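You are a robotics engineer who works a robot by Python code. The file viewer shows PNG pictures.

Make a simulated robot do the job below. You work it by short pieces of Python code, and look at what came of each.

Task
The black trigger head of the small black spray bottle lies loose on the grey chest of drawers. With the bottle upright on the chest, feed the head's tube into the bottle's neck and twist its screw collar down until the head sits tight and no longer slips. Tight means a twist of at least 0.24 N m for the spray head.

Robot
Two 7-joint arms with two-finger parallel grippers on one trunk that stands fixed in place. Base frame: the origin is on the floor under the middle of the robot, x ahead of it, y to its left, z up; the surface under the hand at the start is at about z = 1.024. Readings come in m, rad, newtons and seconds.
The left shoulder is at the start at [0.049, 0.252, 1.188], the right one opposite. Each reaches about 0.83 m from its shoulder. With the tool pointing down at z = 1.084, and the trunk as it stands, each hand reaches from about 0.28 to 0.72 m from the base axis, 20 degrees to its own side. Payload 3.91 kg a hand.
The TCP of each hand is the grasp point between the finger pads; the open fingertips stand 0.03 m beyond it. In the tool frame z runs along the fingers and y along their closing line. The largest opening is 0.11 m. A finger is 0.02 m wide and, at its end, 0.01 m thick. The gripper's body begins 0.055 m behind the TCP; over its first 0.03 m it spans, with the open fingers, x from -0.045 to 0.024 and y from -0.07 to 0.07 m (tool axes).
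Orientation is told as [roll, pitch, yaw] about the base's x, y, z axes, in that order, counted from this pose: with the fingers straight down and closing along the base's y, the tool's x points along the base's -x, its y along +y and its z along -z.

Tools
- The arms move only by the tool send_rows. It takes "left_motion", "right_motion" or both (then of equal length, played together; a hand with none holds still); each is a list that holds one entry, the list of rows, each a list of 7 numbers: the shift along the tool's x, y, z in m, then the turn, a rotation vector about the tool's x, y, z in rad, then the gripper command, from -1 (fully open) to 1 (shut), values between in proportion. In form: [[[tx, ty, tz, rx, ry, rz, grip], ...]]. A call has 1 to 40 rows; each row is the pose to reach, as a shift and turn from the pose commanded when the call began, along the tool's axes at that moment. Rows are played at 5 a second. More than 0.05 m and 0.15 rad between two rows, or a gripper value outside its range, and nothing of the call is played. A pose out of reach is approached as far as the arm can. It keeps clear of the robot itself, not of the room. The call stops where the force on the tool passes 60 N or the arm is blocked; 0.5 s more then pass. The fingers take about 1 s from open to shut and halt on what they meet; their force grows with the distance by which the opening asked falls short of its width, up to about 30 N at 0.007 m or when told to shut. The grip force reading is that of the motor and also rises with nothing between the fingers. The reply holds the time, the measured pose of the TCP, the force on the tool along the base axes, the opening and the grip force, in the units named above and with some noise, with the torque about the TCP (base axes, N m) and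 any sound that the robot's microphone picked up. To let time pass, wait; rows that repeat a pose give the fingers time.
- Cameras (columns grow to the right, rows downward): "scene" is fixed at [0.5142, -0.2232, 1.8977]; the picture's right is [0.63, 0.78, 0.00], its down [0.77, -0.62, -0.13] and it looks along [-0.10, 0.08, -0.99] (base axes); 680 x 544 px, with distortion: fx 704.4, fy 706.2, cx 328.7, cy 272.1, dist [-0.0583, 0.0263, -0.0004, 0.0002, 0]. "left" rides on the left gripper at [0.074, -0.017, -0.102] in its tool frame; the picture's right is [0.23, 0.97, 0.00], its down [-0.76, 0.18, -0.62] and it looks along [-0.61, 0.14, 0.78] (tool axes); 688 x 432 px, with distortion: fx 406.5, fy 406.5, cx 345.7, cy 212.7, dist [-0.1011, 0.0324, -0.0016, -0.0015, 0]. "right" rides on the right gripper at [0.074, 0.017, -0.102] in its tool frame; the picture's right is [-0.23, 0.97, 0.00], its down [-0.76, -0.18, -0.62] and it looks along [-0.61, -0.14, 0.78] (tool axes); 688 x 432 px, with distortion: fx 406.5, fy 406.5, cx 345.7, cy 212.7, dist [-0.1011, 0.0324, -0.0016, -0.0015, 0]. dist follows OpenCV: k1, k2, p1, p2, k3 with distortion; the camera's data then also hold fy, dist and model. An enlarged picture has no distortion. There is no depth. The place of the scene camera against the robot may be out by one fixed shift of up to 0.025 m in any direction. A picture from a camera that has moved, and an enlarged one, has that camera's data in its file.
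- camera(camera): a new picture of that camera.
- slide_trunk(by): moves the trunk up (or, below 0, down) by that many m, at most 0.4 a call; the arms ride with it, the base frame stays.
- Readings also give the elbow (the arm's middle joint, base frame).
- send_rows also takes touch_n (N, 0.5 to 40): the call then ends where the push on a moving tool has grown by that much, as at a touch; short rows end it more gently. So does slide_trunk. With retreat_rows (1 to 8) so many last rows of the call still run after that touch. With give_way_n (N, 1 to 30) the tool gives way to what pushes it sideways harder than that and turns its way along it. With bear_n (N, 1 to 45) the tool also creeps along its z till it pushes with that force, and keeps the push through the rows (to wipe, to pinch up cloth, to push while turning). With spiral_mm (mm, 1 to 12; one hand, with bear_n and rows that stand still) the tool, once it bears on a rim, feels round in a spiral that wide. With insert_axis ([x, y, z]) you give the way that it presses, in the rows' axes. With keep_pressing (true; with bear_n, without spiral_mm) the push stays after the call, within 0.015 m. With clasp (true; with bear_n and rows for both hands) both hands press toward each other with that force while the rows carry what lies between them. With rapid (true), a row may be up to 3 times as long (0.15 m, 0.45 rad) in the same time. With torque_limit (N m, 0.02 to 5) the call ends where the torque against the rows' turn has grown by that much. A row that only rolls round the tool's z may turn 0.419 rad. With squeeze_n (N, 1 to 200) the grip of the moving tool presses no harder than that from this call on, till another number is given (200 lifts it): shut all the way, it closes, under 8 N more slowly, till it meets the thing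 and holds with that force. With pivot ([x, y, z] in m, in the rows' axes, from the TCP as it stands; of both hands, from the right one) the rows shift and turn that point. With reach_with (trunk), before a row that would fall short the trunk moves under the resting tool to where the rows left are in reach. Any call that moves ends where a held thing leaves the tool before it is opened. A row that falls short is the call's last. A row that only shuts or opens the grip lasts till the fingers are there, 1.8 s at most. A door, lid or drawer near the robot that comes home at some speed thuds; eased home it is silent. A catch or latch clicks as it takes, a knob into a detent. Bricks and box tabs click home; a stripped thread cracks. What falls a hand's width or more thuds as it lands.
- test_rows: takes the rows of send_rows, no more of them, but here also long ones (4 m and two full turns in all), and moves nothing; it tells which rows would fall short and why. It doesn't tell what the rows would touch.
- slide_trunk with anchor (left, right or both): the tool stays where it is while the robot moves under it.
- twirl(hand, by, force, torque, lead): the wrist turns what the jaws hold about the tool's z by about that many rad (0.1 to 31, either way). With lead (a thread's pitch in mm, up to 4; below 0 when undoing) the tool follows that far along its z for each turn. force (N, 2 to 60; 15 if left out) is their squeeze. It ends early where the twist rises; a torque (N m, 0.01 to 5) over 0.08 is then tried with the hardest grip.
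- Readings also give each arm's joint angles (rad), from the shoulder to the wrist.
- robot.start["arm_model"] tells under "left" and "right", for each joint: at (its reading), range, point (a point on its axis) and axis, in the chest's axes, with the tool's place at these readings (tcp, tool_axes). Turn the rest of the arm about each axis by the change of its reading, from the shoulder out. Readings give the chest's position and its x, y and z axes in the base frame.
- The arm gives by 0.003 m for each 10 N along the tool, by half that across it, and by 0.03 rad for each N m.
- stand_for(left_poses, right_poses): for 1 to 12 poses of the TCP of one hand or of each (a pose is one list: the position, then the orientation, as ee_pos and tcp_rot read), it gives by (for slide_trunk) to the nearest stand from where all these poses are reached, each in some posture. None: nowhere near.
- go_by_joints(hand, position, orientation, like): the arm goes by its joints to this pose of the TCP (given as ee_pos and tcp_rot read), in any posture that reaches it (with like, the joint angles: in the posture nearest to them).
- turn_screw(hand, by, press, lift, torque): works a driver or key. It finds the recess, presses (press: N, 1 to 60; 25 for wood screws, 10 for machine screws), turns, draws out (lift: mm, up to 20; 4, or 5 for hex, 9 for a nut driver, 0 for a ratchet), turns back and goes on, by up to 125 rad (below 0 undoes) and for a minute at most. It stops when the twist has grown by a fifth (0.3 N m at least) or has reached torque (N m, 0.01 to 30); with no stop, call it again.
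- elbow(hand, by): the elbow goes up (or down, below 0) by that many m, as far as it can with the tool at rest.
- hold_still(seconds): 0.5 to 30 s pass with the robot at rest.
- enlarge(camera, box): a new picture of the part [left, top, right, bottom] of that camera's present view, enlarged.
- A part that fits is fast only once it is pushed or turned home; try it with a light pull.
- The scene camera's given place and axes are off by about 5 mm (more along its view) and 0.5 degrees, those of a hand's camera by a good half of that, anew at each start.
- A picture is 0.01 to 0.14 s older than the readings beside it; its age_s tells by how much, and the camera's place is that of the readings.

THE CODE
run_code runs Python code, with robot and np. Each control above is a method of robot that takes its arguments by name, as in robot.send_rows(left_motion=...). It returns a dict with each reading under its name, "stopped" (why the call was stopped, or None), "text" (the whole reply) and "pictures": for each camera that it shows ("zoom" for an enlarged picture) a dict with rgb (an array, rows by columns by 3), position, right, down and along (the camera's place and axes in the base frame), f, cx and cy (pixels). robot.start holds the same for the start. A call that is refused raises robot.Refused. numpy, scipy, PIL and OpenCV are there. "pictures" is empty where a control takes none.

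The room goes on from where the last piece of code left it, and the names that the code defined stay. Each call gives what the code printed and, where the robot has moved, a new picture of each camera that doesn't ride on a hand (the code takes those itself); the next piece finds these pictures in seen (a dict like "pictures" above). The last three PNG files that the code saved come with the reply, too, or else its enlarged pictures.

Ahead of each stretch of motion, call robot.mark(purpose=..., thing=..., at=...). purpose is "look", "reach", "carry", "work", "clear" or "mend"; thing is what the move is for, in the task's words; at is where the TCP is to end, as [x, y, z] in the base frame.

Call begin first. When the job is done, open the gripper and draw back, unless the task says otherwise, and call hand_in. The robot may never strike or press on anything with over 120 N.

Request:
begin()

```text
The code runs in /workdir/runs/start0.
clock: 0.0
left_ee_pos: [0.4309, 0.0378, 1.3077]
left_tcp_rot: [-0.003, 0.0, 0.001]
left_ft_force: [0.3, 0.5, -0.9]
left_ft_torque: [-0.03, -0.01, 0.02]
left_opening: 0.1102
left_finger_force: 0.2
left_joint angles: [2.541, 0.232, -1.449, 1.354, -1.023, 1.92, -1.881]
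left_elbow: [0.3172, 0.2992, 1.381]
right_ee_pos: [0.372, -0.3322, 1.306]
right_tcp_rot: [0.002, -0.002, -0.001]
right_ft_force: [-0.4, -0.1, -0.9]
right_ft_torque: [0.02, 0.01, 0.01]
right_opening: 0.1099
right_finger_force: 0.1
right_joint angles: [0.182, 2.304, 0.689, 1.77, -0.766, 1.754, -2.529]
right_elbow: [0.1175, -0.4846, 1.4163]
trunk travel left (down, up): [-0.447, 0.068]
chest position: [0.0298, 0.0007, 1.1949]
chest axes: [[0.9327, 0.0004, -0.3607], [-0.0004, 1.0, 0.0], [0.3607, 0.0001, 0.9327]]
at 0 s; pictures: scene
```

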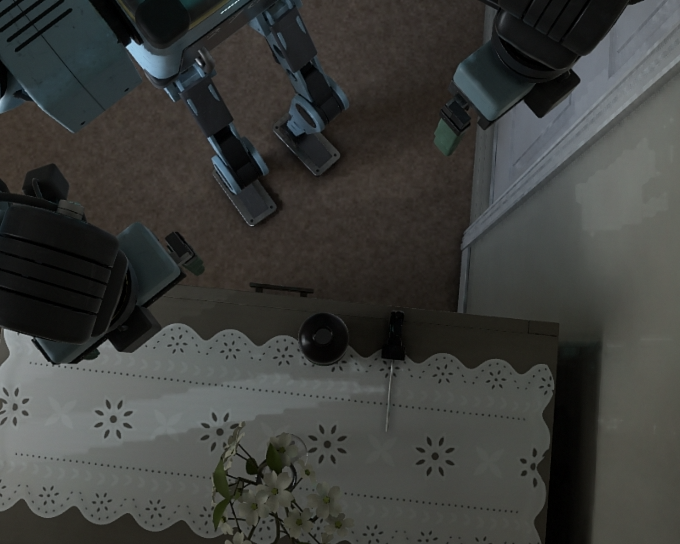

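```python
from PIL import Image
import cv2
print(robot.start.keys())
print(robot.start['arm_model'])
def save(p,name,gain=1.0,gamma=1.0):
    a=p['rgb'].astype(float)/255
    a=np.clip(a*gain,0,1)**gamma
    Image.fromarray((a*255).astype(np.uint8)).save(name)
z=robot.enlarge(camera='scene',box=[280,290,440,450]); print(z['text'])
Z0=z['pictures']['zoom']; save(Z0,'z.png',1.5,0.6)
print({k:v for k,v in Z0.items() if k!='rgb'},Z0['rgb'].shape)
l=robot.camera(camera='left'); r=robot.camera(camera='right')
L0=l['pictures']['left']; R0=r['pictures']['right']
save(L0,'l.png',1.2,0.7); save(R0,'r.png',1.2,0.7)
print({k:v for k,v in L0.items() if k!='rgb'})
print({k:v for k,v in R0.items() if k!='rgb'})
```

```text
dict_keys(['stopped', 'text', 'clock', 'left_ee_pos', 'left_tcp_rot', 'left_ft_force', 'left_ft_torque', 'left_opening', 'left_finger_force', 'left_joint angles', 'left_elbow', 'right_ee_pos', 'right_tcp_rot', 'right_ft_force', 'right_ft_torque', 'right_opening', 'right_finger_force', 'right_joint angles', 'right_elbow', 'trunk travel left (down, up)', 'chest position', 'chest axes', 'pictures', 'arm_model'])
{'left': {'at': [2.5419, 0.23161, -1.4488, 1.35368, -1.02346, 1.91951, -1.88146], 'range': [[-1.15192, 2.96706], [-0.40143, 2.56563], [-2.56563, 2.56563], [0.03491, 2.51327], [-2.86234, 2.86234], [-2.00713, 2.00713], [-3.00197, 3.00197]], 'point': [[0.02, 0.182, 0.0], [0.02, 0.252, 0.0], [0.0748, 0.2749, 0.0802], [0.2037, 0.2994, 0.2751], [0.2339, 0.2245, 0.3386], [0.2644, 0.0378, 0.4272], [0.2842, 0.0377, 0.3759]], 'axis': [[0.0, -1.0, 0.0], [-0.8255, 0.0, 0.5644], [-0.5493, -0.2296, -0.8035], [0.8351, -0.1185, -0.5371], [-0.1458, 0.8939, -0.4238], [0.8875, 0.3075, 0.3432], [-0.361, 0.001, 0.9326]], 'slides': [False, False, False, False, False, False, False],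 'tcp': [0.3329, 0.0376, 0.25], 'tool_axes': [[-0.9326, -0.0018, -0.361], [-0.0013, 1.0, -0.0016], [0.361, -0.001, -0.9326]]}, 'right': {'at': [0.18186, 2.30401, 0.68958, 1.76994, -0.76672, 1.75475, -2.52916], 'range': [[-1.15192, 2.96706], [-0.40143, 2.56563], [-2.56563, 2.56563], [0.03491, 2.51327], [-2.86234, 2.86234], [-2.00713, 2.00713], [-3.00197, 3.00197]], 'point': [[0.02, -0.182, 0.0], [0.02, -0.252, 0.0], [0.0079, -0.3262, 0.0657], [-0.0001, -0.4865, 0.2372], [0.0676, -0.4503, 0.3056], [0.2105, -0.3324, 0.4021], [0.2304, -0.3324, 0.3509]], 'axis': [[0.0, -1.0, 0.0], [-0.9835, 0.0, -0.1809], [-0.1211, -0.743, 0.6582], [-0.7294, 0.5164, 0.4487], [0.6839, 0.5644, 0.4623], [-0.5354, 0.8187, -0.2074], [0.362, 0.0006, -0.9322]], 'slides': [False, False, False, False, False, False, False], 'tcp': [0.2792, -0.3323, 0.225], 'tool_axes': [[-0.9322, 0.0008, -0.362], [0.0005, 1.0, 0.0008], [0.362, 0.0006, -0.9322]]}}
3.40 times; it has an f, cx and cy of its own
{'position': array([ 0.5142, -0.2232,  1.8977]), 'right': array([0.6267, 0.7792, 0.    ]), 'down': array([ 0.7724, -0.6213, -0.1318]), 'along': array([-0.1027,  0.0826, -0.9913]), 'f': 2391.5, 'cx': 233.1, 'cy': -60.6, 'age_s': 0.067} (545, 680, 3)
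{'position': array([0.3572, 0.0207, 1.4106]), 'right': array([-0.2293,  0.9733, -0.0018]), 'down': array([0.7607, 0.1805, 0.6234]), 'along': array([ 0.6071,  0.1416, -0.7819]), 'f': 406.5, 'cx': 345.7, 'cy': 212.7, 'fy': 406.5, 'dist': array([-0.1011,  0.0324, -0.0016, -0.0015,  0.    ]), 'model': 'radial', 'age_s': 0.026}
{'position': array([ 0.2973, -0.3143,  1.4067]), 'right': array([2.300e-01, 9.732e-01, 7.000e-04]), 'down': array([ 0.7615, -0.1805,  0.6225]), 'along': array([ 0.606 , -0.1427, -0.7826]), 'f': 406.5, 'cx': 345.7, 'cy': 212.7, 'fy': 406.5, 'dist': array([-0.1011,  0.0324, -0.0016, -0.0015,  0.    ]), 'model': 'radial', 'age_s': 0.028}
at 0 s; pictures: z.png, l.png, r.png
```

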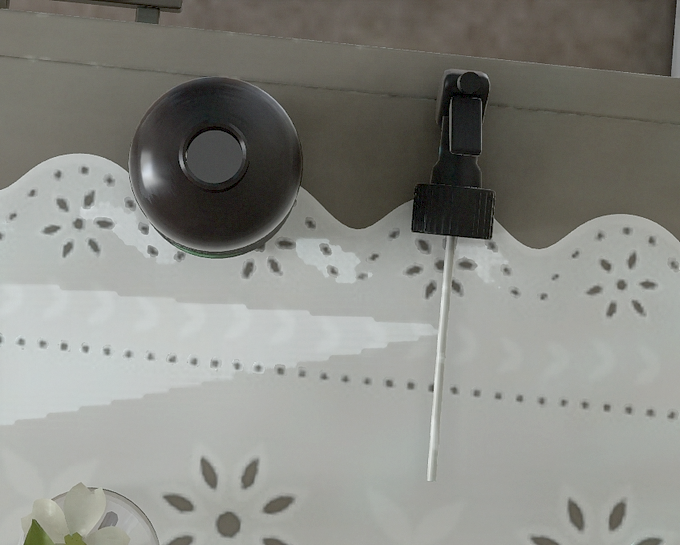

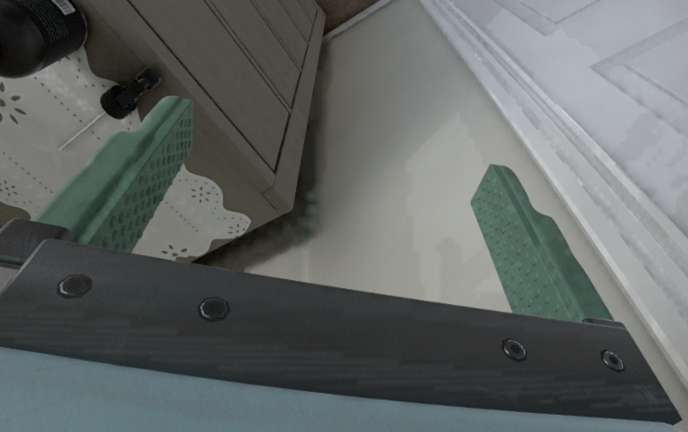

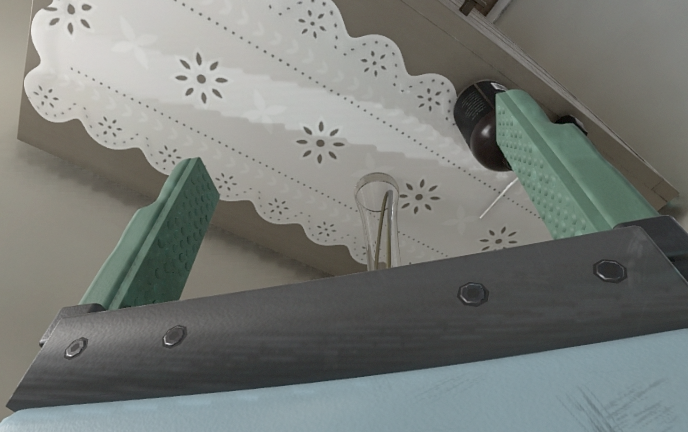

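```python
z=robot.enlarge(camera='left',box=[0,0,200,160]); ZL=z['pictures']['zoom']; save(ZL,'zl.png',1.6,0.6)
z=robot.enlarge(camera='right',box=[430,60,610,240]); ZR=z['pictures']['zoom']; save(ZR,'zr.png',1.4,0.6)
z=robot.enlarge(camera='scene',box=[350,300,440,372]); ZS=z['pictures']['zoom']; save(ZS,'zs.png',3,0.6)
for p in (ZL,ZR,ZS): print({k:v for k,v in p.items() if k!='rgb'},p['rgb'].shape)
```

```text
{'position': array([0.3572, 0.0207, 1.4106]), 'right': array([-0.2293,  0.9733, -0.0018]), 'down': array([0.7607, 0.1805, 0.6234]), 'along': array([ 0.6071,  0.1416, -0.7819]), 'f': 1010.4, 'cx': 955.1, 'cy': 565.5, 'age_s': 0.026} (433, 688, 3)
{'position': array([ 0.2973, -0.3143,  1.4067]), 'right': array([2.300e-01, 9.732e-01, 7.000e-04]), 'down': array([ 0.7615, -0.1805,  0.6225]), 'along': array([ 0.606 , -0.1427, -0.7826]), 'f': 929.8, 'cx': -72.1, 'cy': 367.1, 'age_s': 0.028} (433, 688, 3)
{'position': array([ 0.5142, -0.2232,  1.8977]), 'right': array([0.6267, 0.7792, 0.    ]), 'down': array([ 0.7724, -0.6213, -0.1318]), 'along': array([-0.1027,  0.0826, -0.9913]), 'f': 5305.5, 'cx': -160.6, 'cy': -208.8, 'age_s': 0.067} (545, 680, 3)
at 0 s; pictures: zl.png, zr.png, zs.png
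```

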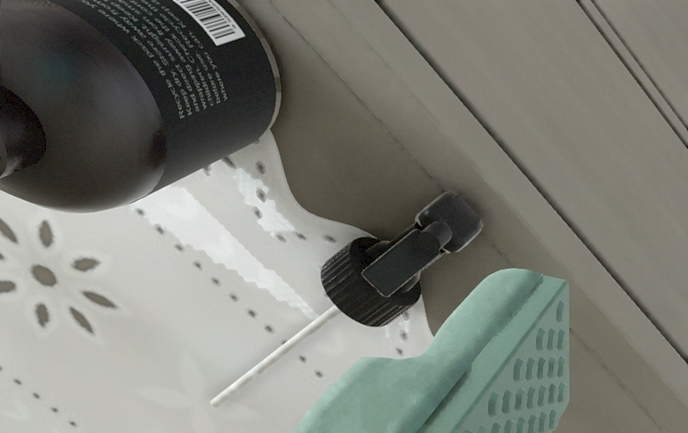

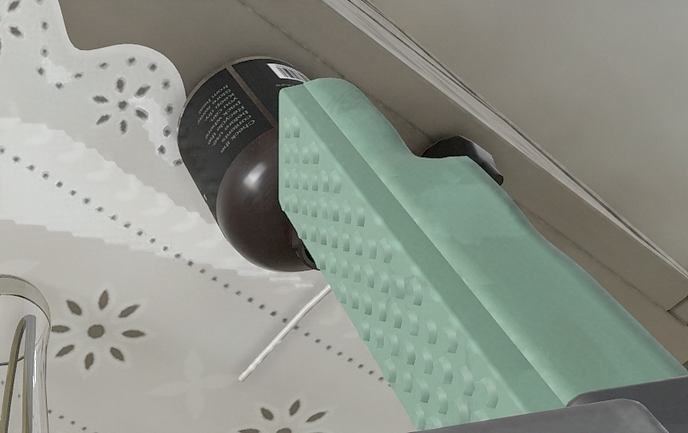

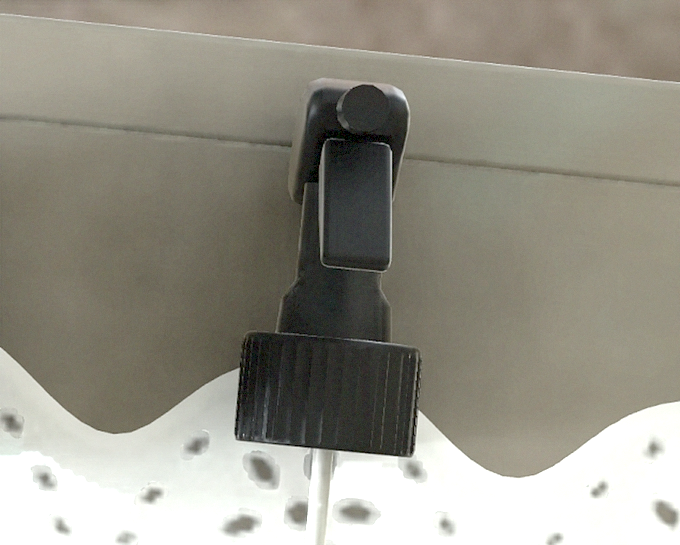

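```python
np.set_printoptions(precision=4,suppress=True,linewidth=160)
def ray(p,u,v):
    if 'dist' in p:
        K=np.array([[p['f'],0,p['cx']],[0,p.get('fy',p['f']),p['cy']],[0,0,1]])
        x,y=cv2.undistortPoints(np.array([[[u,v]]],float),K,np.array(p['dist'],float))[0,0]
    else: x,y=(u-p['cx'])/p['f'],(v-p['cy'])/p['f']
    d=p['right']*x+p['down']*y+p['along']
    return np.array(p['position'],float),d/np.linalg.norm(d)
def proj(p,X):
    X=np.atleast_2d(X)-p['position']
    c=np.stack([X@p['right'],X@p['down'],X@p['along']],1)
    K=np.array([[p['f'],0,p['cx']],[0,p.get('fy',p['f']),p['cy']],[0,0,1]])
    return cv2.projectPoints(c,np.zeros(3),np.zeros(3),K,np.array(p.get('dist',np.zeros(5)),float))[0][:,0]
def tri(*obs):
    A=np.zeros((3,3));b=np.zeros(3);rs=[ray(*o) for o in obs]
    for o,d in rs:
        M=np.eye(3)-np.outer(d,d);A+=M;b+=M@o
    X=np.linalg.solve(A,b)
    return X,np.array([np.linalg.norm(np.cross(X-o,d)) for o,d in rs])
def onz(p,u,v,z):
    o,d=ray(p,u,v);return o+d*(z-o[2])/d[2]
print('tip',tri((ZL,213,403),(ZR,241,379)),tri((ZL,213,403),(ZR,241,379),(Z0,431,480)))
print('flower',tri((ZL,43,275),(ZR,96,331)),onz(Z0,228,524,1.024),onz(ZL,43,275,1.024),onz(ZR,96,331,1.024))
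print('noz',tri((ZL,437,233),(ZS,365,107)))
S0=robot.start['pictures']['scene']
for uv in [(160,287),(559,322),(545,540),(283,455)]: print(uv,onz(S0,*uv,1.024))
print('neck',[onz(Z0,213,156,z) for z in (1.10,1.13,1.16)])
print('collar',[onz(ZS,u,v,1.04) for u,v in [(235,438),(413,457),(243,332),(421,349),(360,82)]],onz(Z0,431,480,1.04))
Image.fromarray(S0['rgb']).resize((1360,1088),Image.LANCZOS).point(lambda v:int(255*min(1,v/200)**0.7)).save('s.png')
z=robot.enlarge(camera='scene',box=[279,303,369,375]); ZB=z['pictures']['zoom']; save(ZB,'zb.png',3,0.6)
z=robot.enlarge(camera='left',box=[85,55,185,130]); ZL2=z['pictures']['zoom']; save(ZL2,'zl.png',2.5,0.6)
```

```text
tip (array([ 0.6259, -0.2286,  1.0437]), array([0.0027, 0.0027])) (array([ 0.6192, -0.2238,  1.0504]), array([0.0041, 0.0064, 0.0065]))
flower (array([ 0.5939, -0.2955,  1.024 ]), array([0.0027, 0.0027])) [ 0.5866 -0.2838  1.024 ] [ 0.5971 -0.2972  1.024 ] [ 0.5905 -0.2952  1.024 ]
noz (array([ 0.5188, -0.1218,  1.0741]), array([0.0003, 0.0003]))
(160, 287) [ 0.306  -0.3268  1.024 ]
(559, 322) [0.6525 0.0341 1.024 ]
(545, 540) [ 0.8405 -0.151   1.024 ]
(283, 455) [ 0.5631 -0.3338  1.024 ]
neck [array([ 0.484 , -0.2075,  1.1   ]), array([ 0.4851, -0.2081,  1.13  ]), array([ 0.4863, -0.2087,  1.16  ])]
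collar [array([ 0.5467, -0.1679,  1.04  ]), array([ 0.567 , -0.1476,  1.04  ]), array([ 0.5344, -0.1561,  1.04  ]), array([ 0.5545, -0.1356,  1.04  ]), array([ 0.5152, -0.1158,  1.04  ])] [ 0.6182 -0.2176  1.04  ]
at 0 s; pictures: s.png, zb.png, zl.png
```

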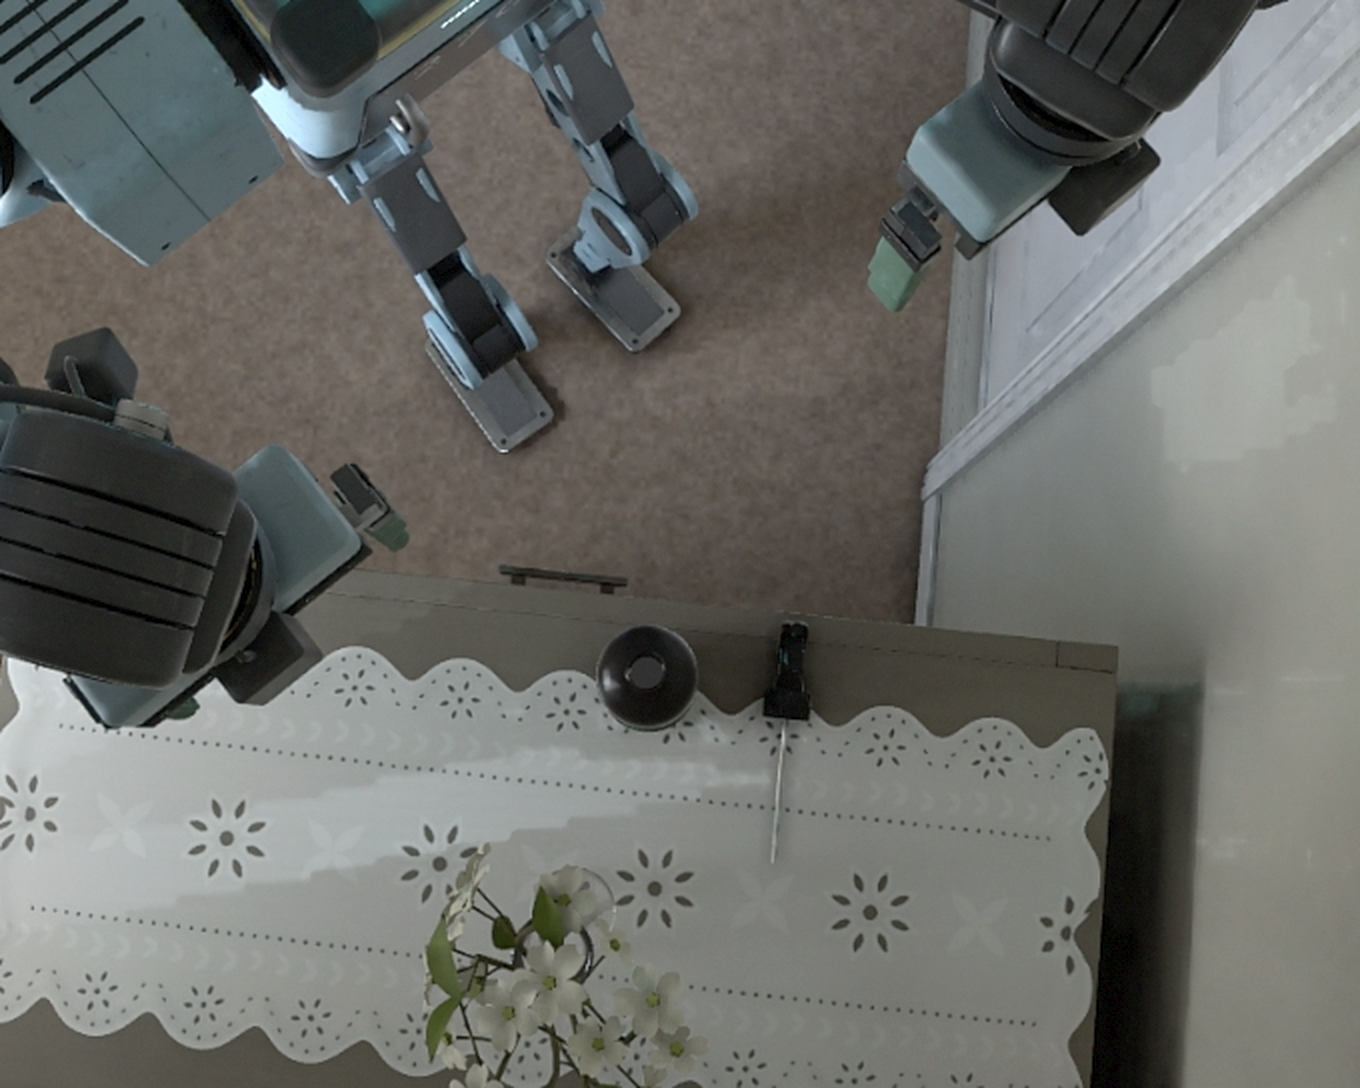

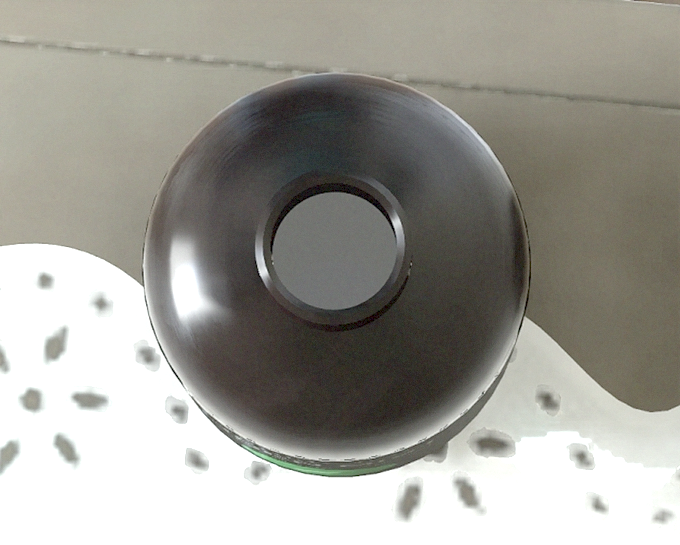

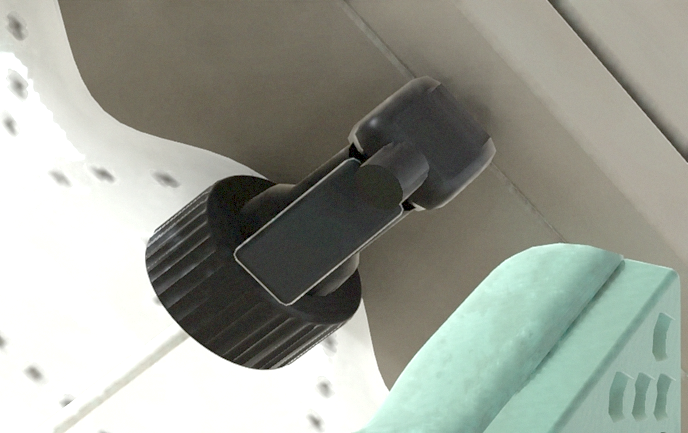

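```python
from scipy.spatial.transform import Rotation as Ro, Slerp
from scipy.optimize import least_squares
R00=np.diag([-1.,1,-1])
def rpy2R(r): return Ro.from_euler('xyz',r).as_matrix()@R00
def R2rpy(R): return Ro.from_matrix(R@R00.T).as_euler('xyz')
AM=robot.start['arm_model']
CP=np.array(robot.start['chest position']);CA=np.array(robot.start['chest axes']).T
def fk(h,q,cp=None,ca=None):
    cp=CP if cp is None else cp; ca=CA if ca is None else ca
    m=AM[h];R=np.eye(3);t=np.zeros(3);pts=[]
    for i in range(7):
        p=np.array(m['point'][i]);a=np.array(m['axis'][i]);a=a/np.linalg.norm(a)
        pts.append(R@p+t)
        Ri=Ro.from_rotvec(a*(q[i]-m['at'][i])).as_matrix()
        t=t+R@(p-Ri@p);R=R@Ri
    return cp+ca@(R@np.array(m['tcp'])+t),ca@R@np.array(m['tool_axes']).T,np.array([cp+ca@p for p in pts])
for h in('left','right'):
    p,R,pts=fk(h,AM[h]['at']);print(p,R2rpy(R),'\n',pts)
for uv in [(463,245),(458,310),(478,110),(467,310),(492,130),(485,10)]:
    X=onz(S0,*uv,0);print(uv,X,X[:2]@[0.6926,0.7213])
def mkR(z,x):
    z=np.array(z,float);z/=np.linalg.norm(z);x=np.array(x,float);x=x-z*(x@z);x/=np.linalg.norm(x)
    return np.stack([x,np.cross(z,x),z],1)
def row(p0,R0,p,R,g): return list(map(float,np.r_[R0.T@(np.array(p)-p0),Ro.from_matrix(R0.T@R).as_rotvec(),g]))
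st=robot.start
def pose(h,s=None):
    s=st if s is None else s
    return np.array(s[h+'_ee_pos']),rpy2R(s[h+'_tcp_rot'])
Rg=mkR([0.71,-0.70,0],[0,0,1]);pg=np.array([0.542,-0.149,1.04])
print(R2rpy(Rg))
p0,R0_=pose('left')
print(robot.test_rows(left_motion=[[row(p0,R0_,pg-0.08*Rg[:,2]+[0,0,0.03],Rg,-1),row(p0,R0_,pg,Rg,-1)]]))
Rg2=mkR([0.71,-0.70,0],[0,0,-1])
print(robot.test_rows(left_motion=[[row(p0,R0_,pg-0.08*Rg[:,2]+[0,0,0.03],Rg2,-1),row(p0,R0_,pg,Rg2,-1)]]))
```

```text
[0.4305 0.0385 1.308 ] [-0.001  -0.0003  0.0022] 
 [[0.0484 0.1827 1.1877]
 [0.0484 0.2527 1.1877]
 [0.1284 0.2756 1.2427]
 [0.3189 0.3002 1.378 ]
 [0.37   0.2253 1.4263]
 [0.4305 0.0386 1.498 ]
 [0.4304 0.0386 1.443 ]]
[ 0.3715 -0.3315  1.3041] [ 0.0006 -0.0014 -0.0004] 
 [[ 0.0485 -0.1813  1.1877]
 [ 0.0486 -0.2513  1.1877]
 [ 0.061  -0.3255  1.2533]
 [ 0.1155 -0.4858  1.4162]
 [ 0.2033 -0.4495  1.4555]
 [ 0.3713 -0.3316  1.494 ]
 [ 0.3714 -0.3316  1.4391]]
(463, 245) [0.4898 0.2681 0.    ] 0.5326653343885336
(458, 310) [0.6171 0.1427 0.    ] 0.5303118493436685
(478, 110) [0.2231 0.5509 0.    ] 0.551878788953553
(467, 310) [0.6324 0.1617 0.    ] 0.5546538536884786
(492, 130) [0.2922 0.5436 0.    ] 0.5944323906110275
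(485, 10) [0.007 0.764 0.   ] 0.5559404341651796
solution.py:74: UserWarning: Gimbal lock detected. Setting third angle to zero since it is not possible to uniquely determine all angles.
[-2.3633  1.5708  0.    ]
{'stopped': None, 'text': 'every row is in reach', 'every row is in reach': '', 'pictures': {}}
{'stopped': None, 'text': 'left hand would fall short: row 1, 2 (row 1: joint 5 at its end (1 is at the shoulder); short by 0.054 m and 0.332 rad; another posture of the arm reaches the last pose; with reach_with the robot looks for a place from which the rows are in reach)', 'left hand would fall short': 'row 1, 2 (row 1: joint 5 at its end (1 is at the shoulder); short by 0.054 m and 0.332 rad; another posture of the arm reaches the last pose; with reach_with the robot looks for a place from which the rows are in reach)', 'pictures': {}}
at 0 s; pictures: scene
```

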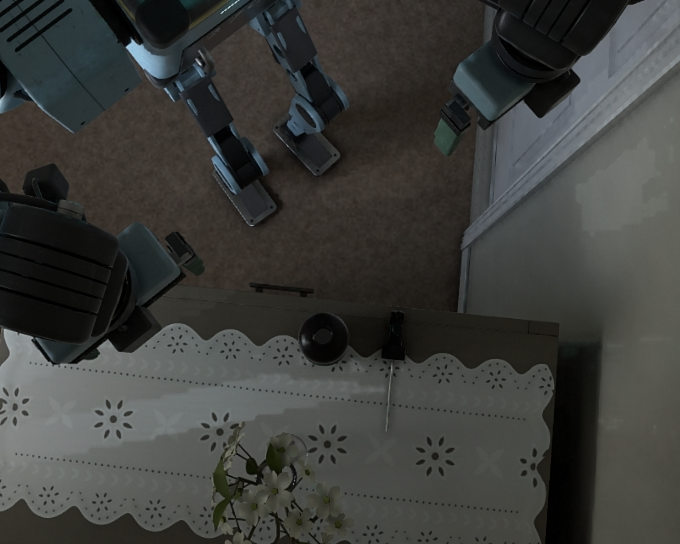

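```python
import warnings; warnings.filterwarnings('ignore')
def ik(h,p,R,q0,w=0.01,qref=None):
    rg=np.array(AM[h]['range']); qref=np.array(q0) if qref is None else np.array(qref)
    def f(q):
        a,B,_=fk(h,q);return np.r_[(a-p)*10,Ro.from_matrix(B@R.T).as_rotvec()*3,w*(q-qref)]
    s=least_squares(f,np.clip(q0,rg[:,0]+1e-3,rg[:,1]-1e-3),bounds=(rg[:,0],rg[:,1]))
    return s.x,np.linalg.norm(s.fun[:6])
nin=np.array([0.7213,-0.6926,0]); alo=np.array([0.6926,0.7213,0]); E0=np.array([0.313,-0.339,1.024])
rng=np.random.default_rng(0); rg=np.array(AM['right']['range'])
sol=[]
for i in range(30):
    q,e=ik('right',pg,Rg,rng.uniform(rg[:,0],rg[:,1]))
    if e<1e-2: sol.append(q)
for q in sorted(sol,key=lambda q:(q[5]>0,q[1])):
    el=fk('right',q)[2][3];print(q.round(2),el,round((el-E0)@nin,3))
p0,Rr0=pose('right')
print(Ro.from_matrix(Rr0.T@Rg).as_rotvec())
print(robot.test_rows(right_motion=[[row(p0,Rr0,pg-0.08*Rg[:,2]+[0,0,0.03],Rg,-1),row(p0,Rr0,pg,Rg,-1)]])['text'])
for uv,z in [((52,164),1.42),((24,175),1.42),((68,182),1.42),((162,327),1.41),((130,352),1.41),((137,222),1.39),((181,270),1.39)]:
    X=onz(S0,*uv,z)+[0.007,-0.012,0];print(uv,X-p0,np.linalg.norm((X-p0)[:2]))
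print(proj(S0,p0+[0,0.06,-0.03]),proj(S0,pose('left')[0]+[0,-0.06,-0.03]))
z=robot.enlarge(camera='scene',box=[0,150,260,380]); save(z['pictures']['zoom'],'z1.png',2.5,0.6); ZH=z['pictures']['zoom']
z=robot.enlarge(camera='scene',box=[195,405,365,543]); ZF=z['pictures']['zoom']; save(ZF,'z2.png',1.5,0.8)
z=robot.enlarge(camera='scene',box=[400,0,640,190]); save(z['pictures']['zoom'],'z3.png',2.5,0.6); ZHL=z['pictures']['zoom']
```

```text
[ 0.61 -0.4  -0.39  1.76 -1.62 -1.17 -2.18] [ 0.1479 -0.1108  0.9012] -0.277
[ 0.61 -0.4  -0.39  1.76 -1.62 -1.17 -2.18] [ 0.1479 -0.1108  0.9012] -0.277
[ 0.82 -0.06 -0.7   1.76 -1.3  -1.6  -2.14] [ 0.2136 -0.2115  0.8998] -0.16
[ 1.    0.11 -0.93  1.76 -1.08 -1.84 -2.04] [ 0.2597 -0.2634  0.929 ] -0.091
[ 0.61 -0.4  -0.39  1.76  1.52  1.17  0.96] [ 0.1479 -0.1108  0.9012] -0.277
[ 0.61 -0.4  -0.39  1.76  1.52  1.17  0.96] [ 0.1479 -0.1108  0.9012] -0.277
[ 0.73 -0.18 -0.58  1.76  1.72  1.44  0.97] [ 0.1876 -0.1762  0.8933] -0.203
[ 0.82 -0.06 -0.7   1.76  1.84  1.6   1.01] [ 0.2135 -0.2114  0.8998] -0.16
[ 2.27 -0.05 -2.43  1.76 -2.24  2.01  2.6 ] [ 0.3694 -0.2142  1.2733] -0.046
[ 2.27 -0.05 -2.43  1.76 -2.24  2.01  2.6 ] [ 0.3694 -0.2143  1.2733] -0.046
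[ 1.16  0.2  -1.12  1.76  2.24  2.01  1.22] [ 0.2927 -0.292   0.9632] -0.047
[ 1.7651  0.7257 -1.7672]
right hand would fall short: row 1, 2 (row 1: joint 2, 6 at its end (1 is at the shoulder); short by 0.243 m and 1.78 rad; another posture of the arm reaches the last pose; with reach_with the robot looks for a place from which the rows are in reach)
(52, 164) [-0.0824  0.0328  0.114 ] 0.08864871401660337
(24, 175) [-0.0885  0.0126  0.114 ] 0.0894222796153085
(68, 182) [-0.0646  0.0341  0.114 ] 0.07299197407384647
(162, 327) [0.0561 0.0235 0.104 ] 0.06077769408314153
(130, 352) [ 0.0559 -0.0043  0.104 ] 0.056044024594632466
(137, 222) [-0.0209  0.0524  0.084 ] 0.05646877529425359
(181, 270) [0.0279 0.0563 0.084 ] 0.06286195177833631
[[186.009  274.9524]] [[443.3363 153.7608]]
at 0 s; pictures: scene, z1.png, z2.png, z3.png
```

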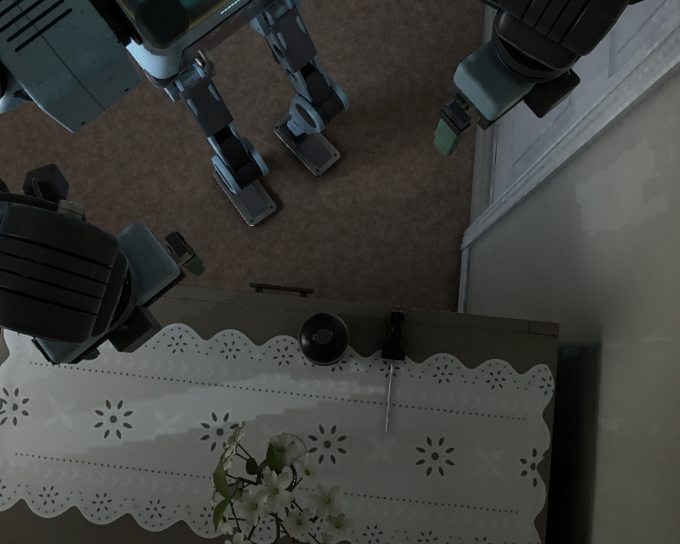

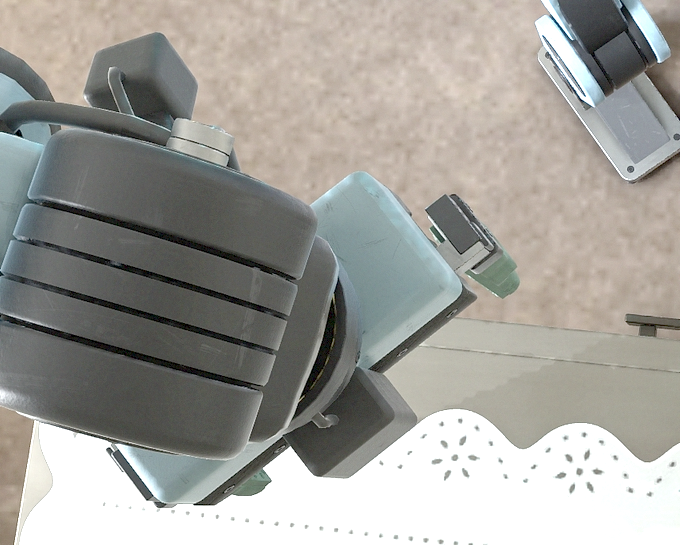

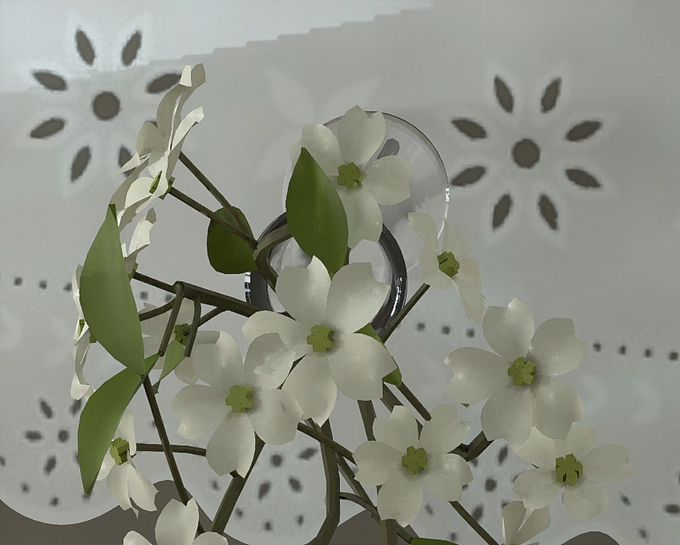

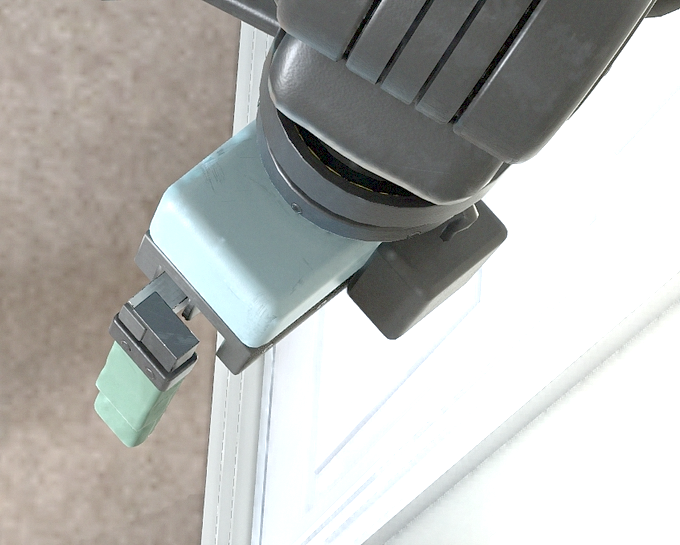

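```python
OFF=np.array([0.007,-0.012,0])
def sh(p):
    q=dict(p);q['position']=p['position']+OFF;return q
def G(o): return float(np.clip(1-2*o/0.11,-1,1))
UP=np.array([0,0,1.]);DN=-UP
def ease(t): return t*t*(3-2*t)
def bez(P,t):
    P=[np.array(p,float) for p in P]
    while len(P)>1: P=[a*(1-t)+b*t for a,b in zip(P[:-1],P[1:])]
    return P[0]
def path(p0,R0,pts,R1,g0,g1,n,rv=None):
    rv=Ro.from_matrix(R0.T@R1).as_rotvec() if rv is None else rv
    rows=[]
    for i in range(1,n+1):
        t=ease(i/n)
        rows.append(list(map(float,np.r_[R0.T@(bez([p0]+list(pts),t)-p0),rv*t,g0+(g1-g0)*t])))
    return rows
def steps(rows):
    a=np.vstack([np.zeros(7),rows]);r=Ro.from_rotvec(a[:,3:6])
    return np.linalg.norm(np.diff(a[:,:3],axis=0),axis=1).max(),(r[:-1].inv()*r[1:]).magnitude().max()
print(tri((ZL2,379,187),(sh(ZS),366,107)),tri((ZL2,236,255),(sh(ZS),324,264)),tri((ZL2,287,303),(sh(ZS),388,269)))
hc=onz(sh(ZS),351,135,1.048);print(hc)
u=onz(ZS,324,448,1.04)-onz(ZS,359,82,1.04);u/=np.linalg.norm(u);print(u)
u=np.array([0.715,-0.699,0]);u/=np.linalg.norm(u)
T=np.radians(30)
Rg=mkR(u*np.sin(T)+DN*np.cos(T),-u)
ppre=hc-0.095*Rg[:,2]
p0,Rl0=pose('left')
rows=path(p0,Rl0,[ppre-0.06*Rg[:,2],ppre],Rg,-1,G(0.05),14);print(steps(rows),ppre)
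t=robot.test_rows(left_motion=[rows]);print(t['text'])
q,e=ik('left',ppre,Rg,AM['left']['at']);print(q,e,fk('left',q)[2][3])
if 'every row' in t['text']:
    robot.mark(purpose='reach',thing='black trigger head',at=list(map(float,hc-0.018*Rg[:,2])))
    st=robot.send_rows(left_motion=[rows]);print(st['text'],st['pictures'].keys())
    ST1=st
    L1=robot.camera(camera='left')['pictures']['left'];save(L1,'l.png',1.6,0.6)
    c=proj(L1,hc+0.02*u)[0];print(c)
    ZL1=robot.enlarge(camera='left',box=[int(c[0]-120),max(0,int(c[1]-75)),int(c[0]+120),max(0,int(c[1]-75))+150])['pictures']['zoom'];save(ZL1,'zl.png',2.5,0.6)
```

```text
(array([ 0.5273, -0.131 ,  1.062 ]), array([0.0021, 0.0021])) (array([ 0.5421, -0.1524,  1.0674]), array([0.002, 0.002])) (array([ 0.5489, -0.1451,  1.0675]), array([0.002, 0.002]))
[ 0.5278 -0.1354  1.048 ]
[ 0.7071 -0.7071  0.    ]
(np.float64(0.02779672254961316), np.float64(0.09867139645177038)) [ 0.4938 -0.1022  1.1303]
every row is in reach
[ 2.2254  0.1329 -1.5814  1.6103 -1.6421  1.1948 -2.3723] 4.7461969873709175e-05 [0.3688 0.2672 1.2814]
clock: 3.2
left_ee_pos: [0.4953, -0.1023, 1.1295]
left_tcp_rot: [0.005, -0.521, -0.771]
left_ft_force: [0.9, -0.3, 0.0]
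left_ft_torque: [-0.04, 0.0, 0.02]
left_opening: 0.0501
left_finger_force: 0.1
left_joint angles: [2.239, 0.131, -1.597, 1.609, -1.634, 1.189, -2.367]
left_elbow: [0.3653, 0.2692, 1.2839]
right_ee_pos: [0.3719, -0.332, 1.3061]
right_tcp_rot: [0.002, -0.002, -0.001]
right_ft_force: [-0.1, 0.6, -0.2]
right_ft_torque: [0.0, -0.02, 0.01]
right_opening: 0.1099
right_finger_force: 0.1
right_joint angles: [0.182, 2.304, 0.689, 1.77, -0.766, 1.754, -2.529]
right_elbow: [0.1175, -0.4846, 1.4163]
left joints allow a turn about the tool's z of: [0.524, -5.411]
trunk travel left (down, up): [-0.447, 0.068]
chest position: [0.0298, 0.0008, 1.195]
chest axes: [[0.9327, 0.0, -0.3606], [0.0, 1.0, -0.0001], [0.3606, 0.0001, 0.9327]] dict_keys([])
[335.2626 106.285 ]
at 3 s; pictures: scene, l.png, zl.png
```

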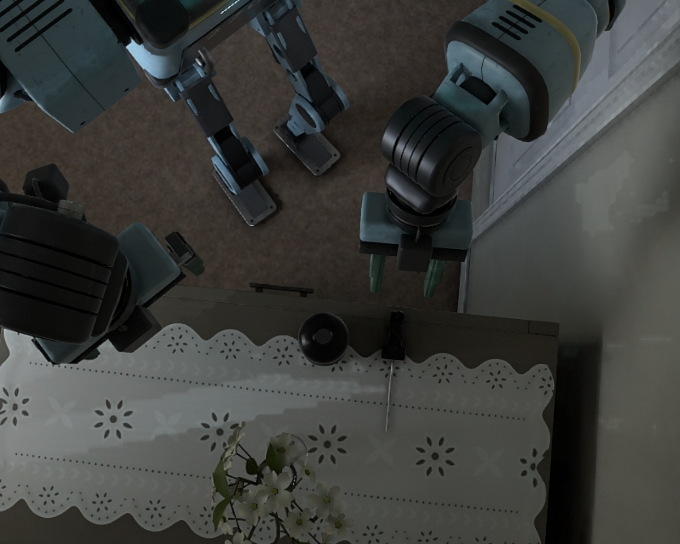

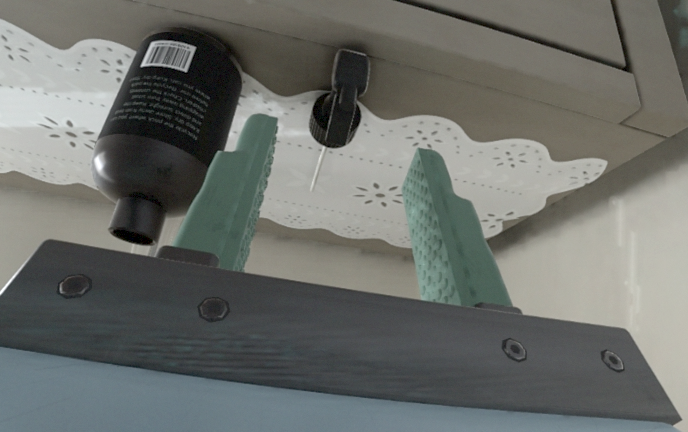

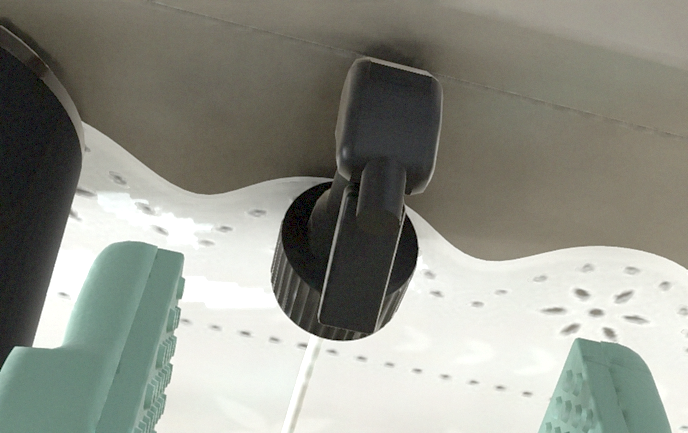

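```python
S1=seen['scene']
ZS1=robot.enlarge(camera='scene',box=[350,235,462,325])['pictures']['zoom'];save(ZS1,'z1.png',3,0.6)
ZLB=robot.enlarge(camera='left',box=[60,170,210,265])['pictures']['zoom'];save(ZLB,'z2.png',2,0.6)
# ortho views of chest top
def ortho(p,z=1.0245,res=0.0005,a0=-0.05,a1=0.52,b0=-0.02,b1=0.30):
    A,B=np.meshgrid(np.arange(a0,a1,res),np.arange(b0,b1,res))
    X=E0+A[...,None]*alo+B[...,None]*nin;X[...,2]=z
    Y=X-p['position'];c=np.stack([Y@p['right'],Y@p['down'],Y@p['along']],-1)
    x=c[...,0]/c[...,2];y=c[...,1]/c[...,2];r2=x*x+y*y
    if 'dist' in p:
        k1,k2,p1,p2,k3=p['dist'];f=1+k1*r2+k2*r2**2
        x,y=x*f+2*p1*x*y+p2*(r2+2*x*x),y*f+p1*(r2+2*y*y)+2*p2*x*y
    U=(x*p['f']+p['cx']).astype(np.float32);V=(y*p.get('fy',p['f'])+p['cy']).astype(np.float32)
    U[c[...,2]<0.01]=-10
    return cv2.remap(p['rgb'],U,V,cv2.INTER_CUBIC),U,V
O=[ortho(p)[0] for p in (sh(S0),L0,R0,L1)]
im=np.vstack([np.hstack(O[:2]),np.hstack(O[2:])]);Image.fromarray(im).resize((1520,853)).save('o.png')
```

```text
at 3 s; pictures: z1.png, z2.png, o.png
```

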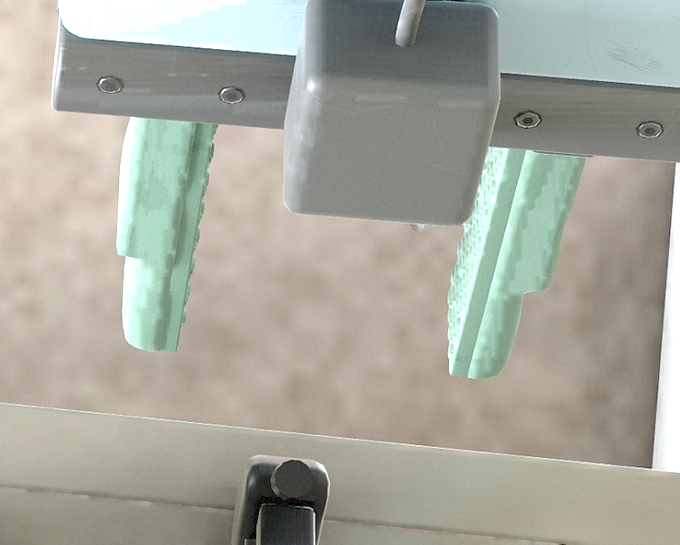

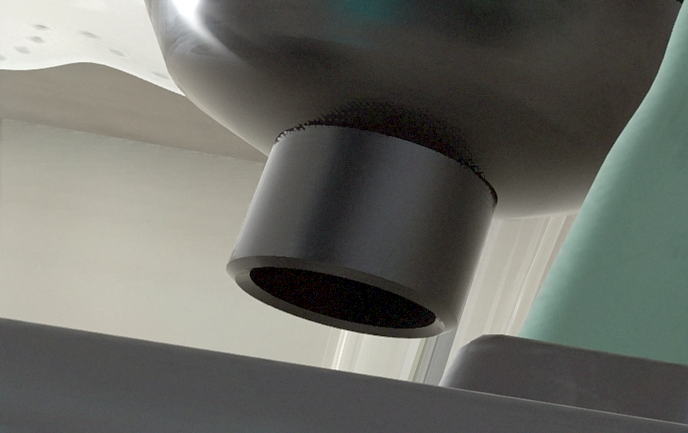

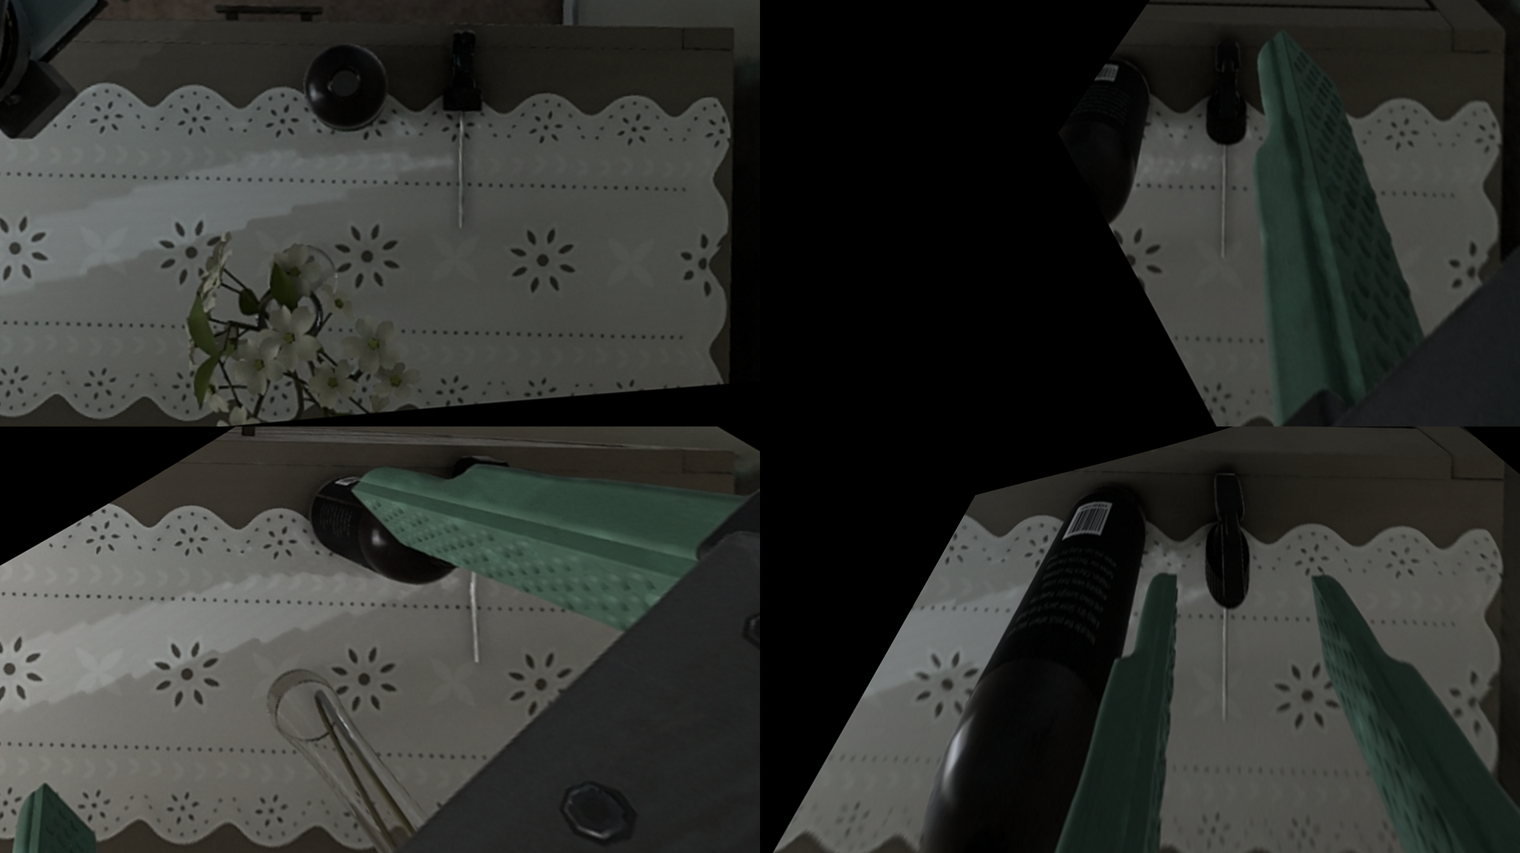

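```python
def gray(o):
    g=cv2.cvtColor(o,cv2.COLOR_RGB2GRAY).astype(np.float32);return cv2.GaussianBlur(g,(0,0),1.2)
OS,US,VS=ortho(sh(S0));GS=gray(OS)
fp=cv2.goodFeaturesToTrack(GS,400,0.01,18,blockSize=15)[:,0].astype(int)
def match(p,thr=0.85,W=22,S=32,z=1.0245):
    o,U,V=ortho(p,z=z);g=gray(o);out=[]
    of=o.astype(float);bad=(of[...,1]>of[...,0]*1.18)|(of.sum(-1)<75)
    for k,(x,y) in enumerate(fp):
        if x<W+S or y<W+S or x>=g.shape[1]-W-S or y>=g.shape[0]-W-S: continue
        if (260<x<650 and y>425) or (290<x<520 and y>330) or (435<x<600 and y<215) or (650<x<745 and y<365): continue
        r=cv2.matchTemplate(g[y-W-S:y+W+S+1,x-W-S:x+W+S+1],GS[y-W:y+W+1,x-W:x+W+1],cv2.TM_CCOEFF_NORMED)
        j,i=np.unravel_index(r.argmax(),r.shape)
        if r[j,i]<thr or min(i,j)<1 or max(i,j)>=2*S: continue
        r2=r.copy();r2[max(0,j-6):j+7,max(0,i-6):i+7]=0
        if r2.max()>r[j,i]-0.06: continue
        dx=0.5*(r[j,i-1]-r[j,i+1])/(r[j,i-1]-2*r[j,i]+r[j,i+1]);dy=0.5*(r[j-1,i]-r[j+1,i])/(r[j-1,i]-2*r[j,i]+r[j+1,i])
        xx,yy=x+i-S+dx,y+j-S+dy
        if bad[int(yy)-W:int(yy)+W,int(xx)-W:int(xx)+W].mean()>0.01: continue
        out.append((k,float(cv2.getRectSubPix(U,(1,1),(xx,yy))[0,0]),float(cv2.getRectSubPix(V,(1,1),(xx,yy))[0,0])))
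    return out
M={n:match(p,0.8) for n,p in (('L0',L0),('R0',R0),('L1',L1))};print({n:len(m) for n,m in M.items()})
def zoom(cam,cx,cy,w):
    W,H=(680,544) if cam=='scene' else (688,432);h=w*H/W
    x0=int(np.clip(cx-w/2,0,W-w));y0=int(np.clip(cy-h/2,0,H-h))
    return robot.enlarge(camera=cam,box=[x0,y0,int(x0+w),int(y0+h)])['pictures']['zoom']
def br(p,gain=2,gamma=0.7): return (np.clip(p['rgb']/255*gain,0,1)**gamma*255).astype(np.uint8)
FT=[zoom('left',262,130,115),zoom('left',425,170,115),zoom('right',195,180,115),zoom('right',510,115,115)]
Image.fromarray(np.vstack([np.hstack([br(p,1.6,0.9) for p in FT[:2]]),np.hstack([br(p,1.2,0.9) for p in FT[2:]])])).save('ft.png')
SC=[zoom('left',*c,115) for c in [(74,286),(213,309),(514,350),(613,360)]]+[zoom('right',*c,115) for c in [(76,347),(174,336),(473,294),(610,271)]]
cr=[br(p,2,0.8)[66:366,194:494] for p in SC]
Image.fromarray(np.vstack([np.hstack(cr[:4]),np.hstack(cr[4:])])).save('sc.png')
print([p['rgb'].shape for p in FT])
```

```text
{'L0': 31, 'R0': 60, 'L1': 69}
[(433, 688, 3), (433, 688, 3), (433, 688, 3), (433, 688, 3)]
at 3 s; pictures: ft.png, sc.png
```

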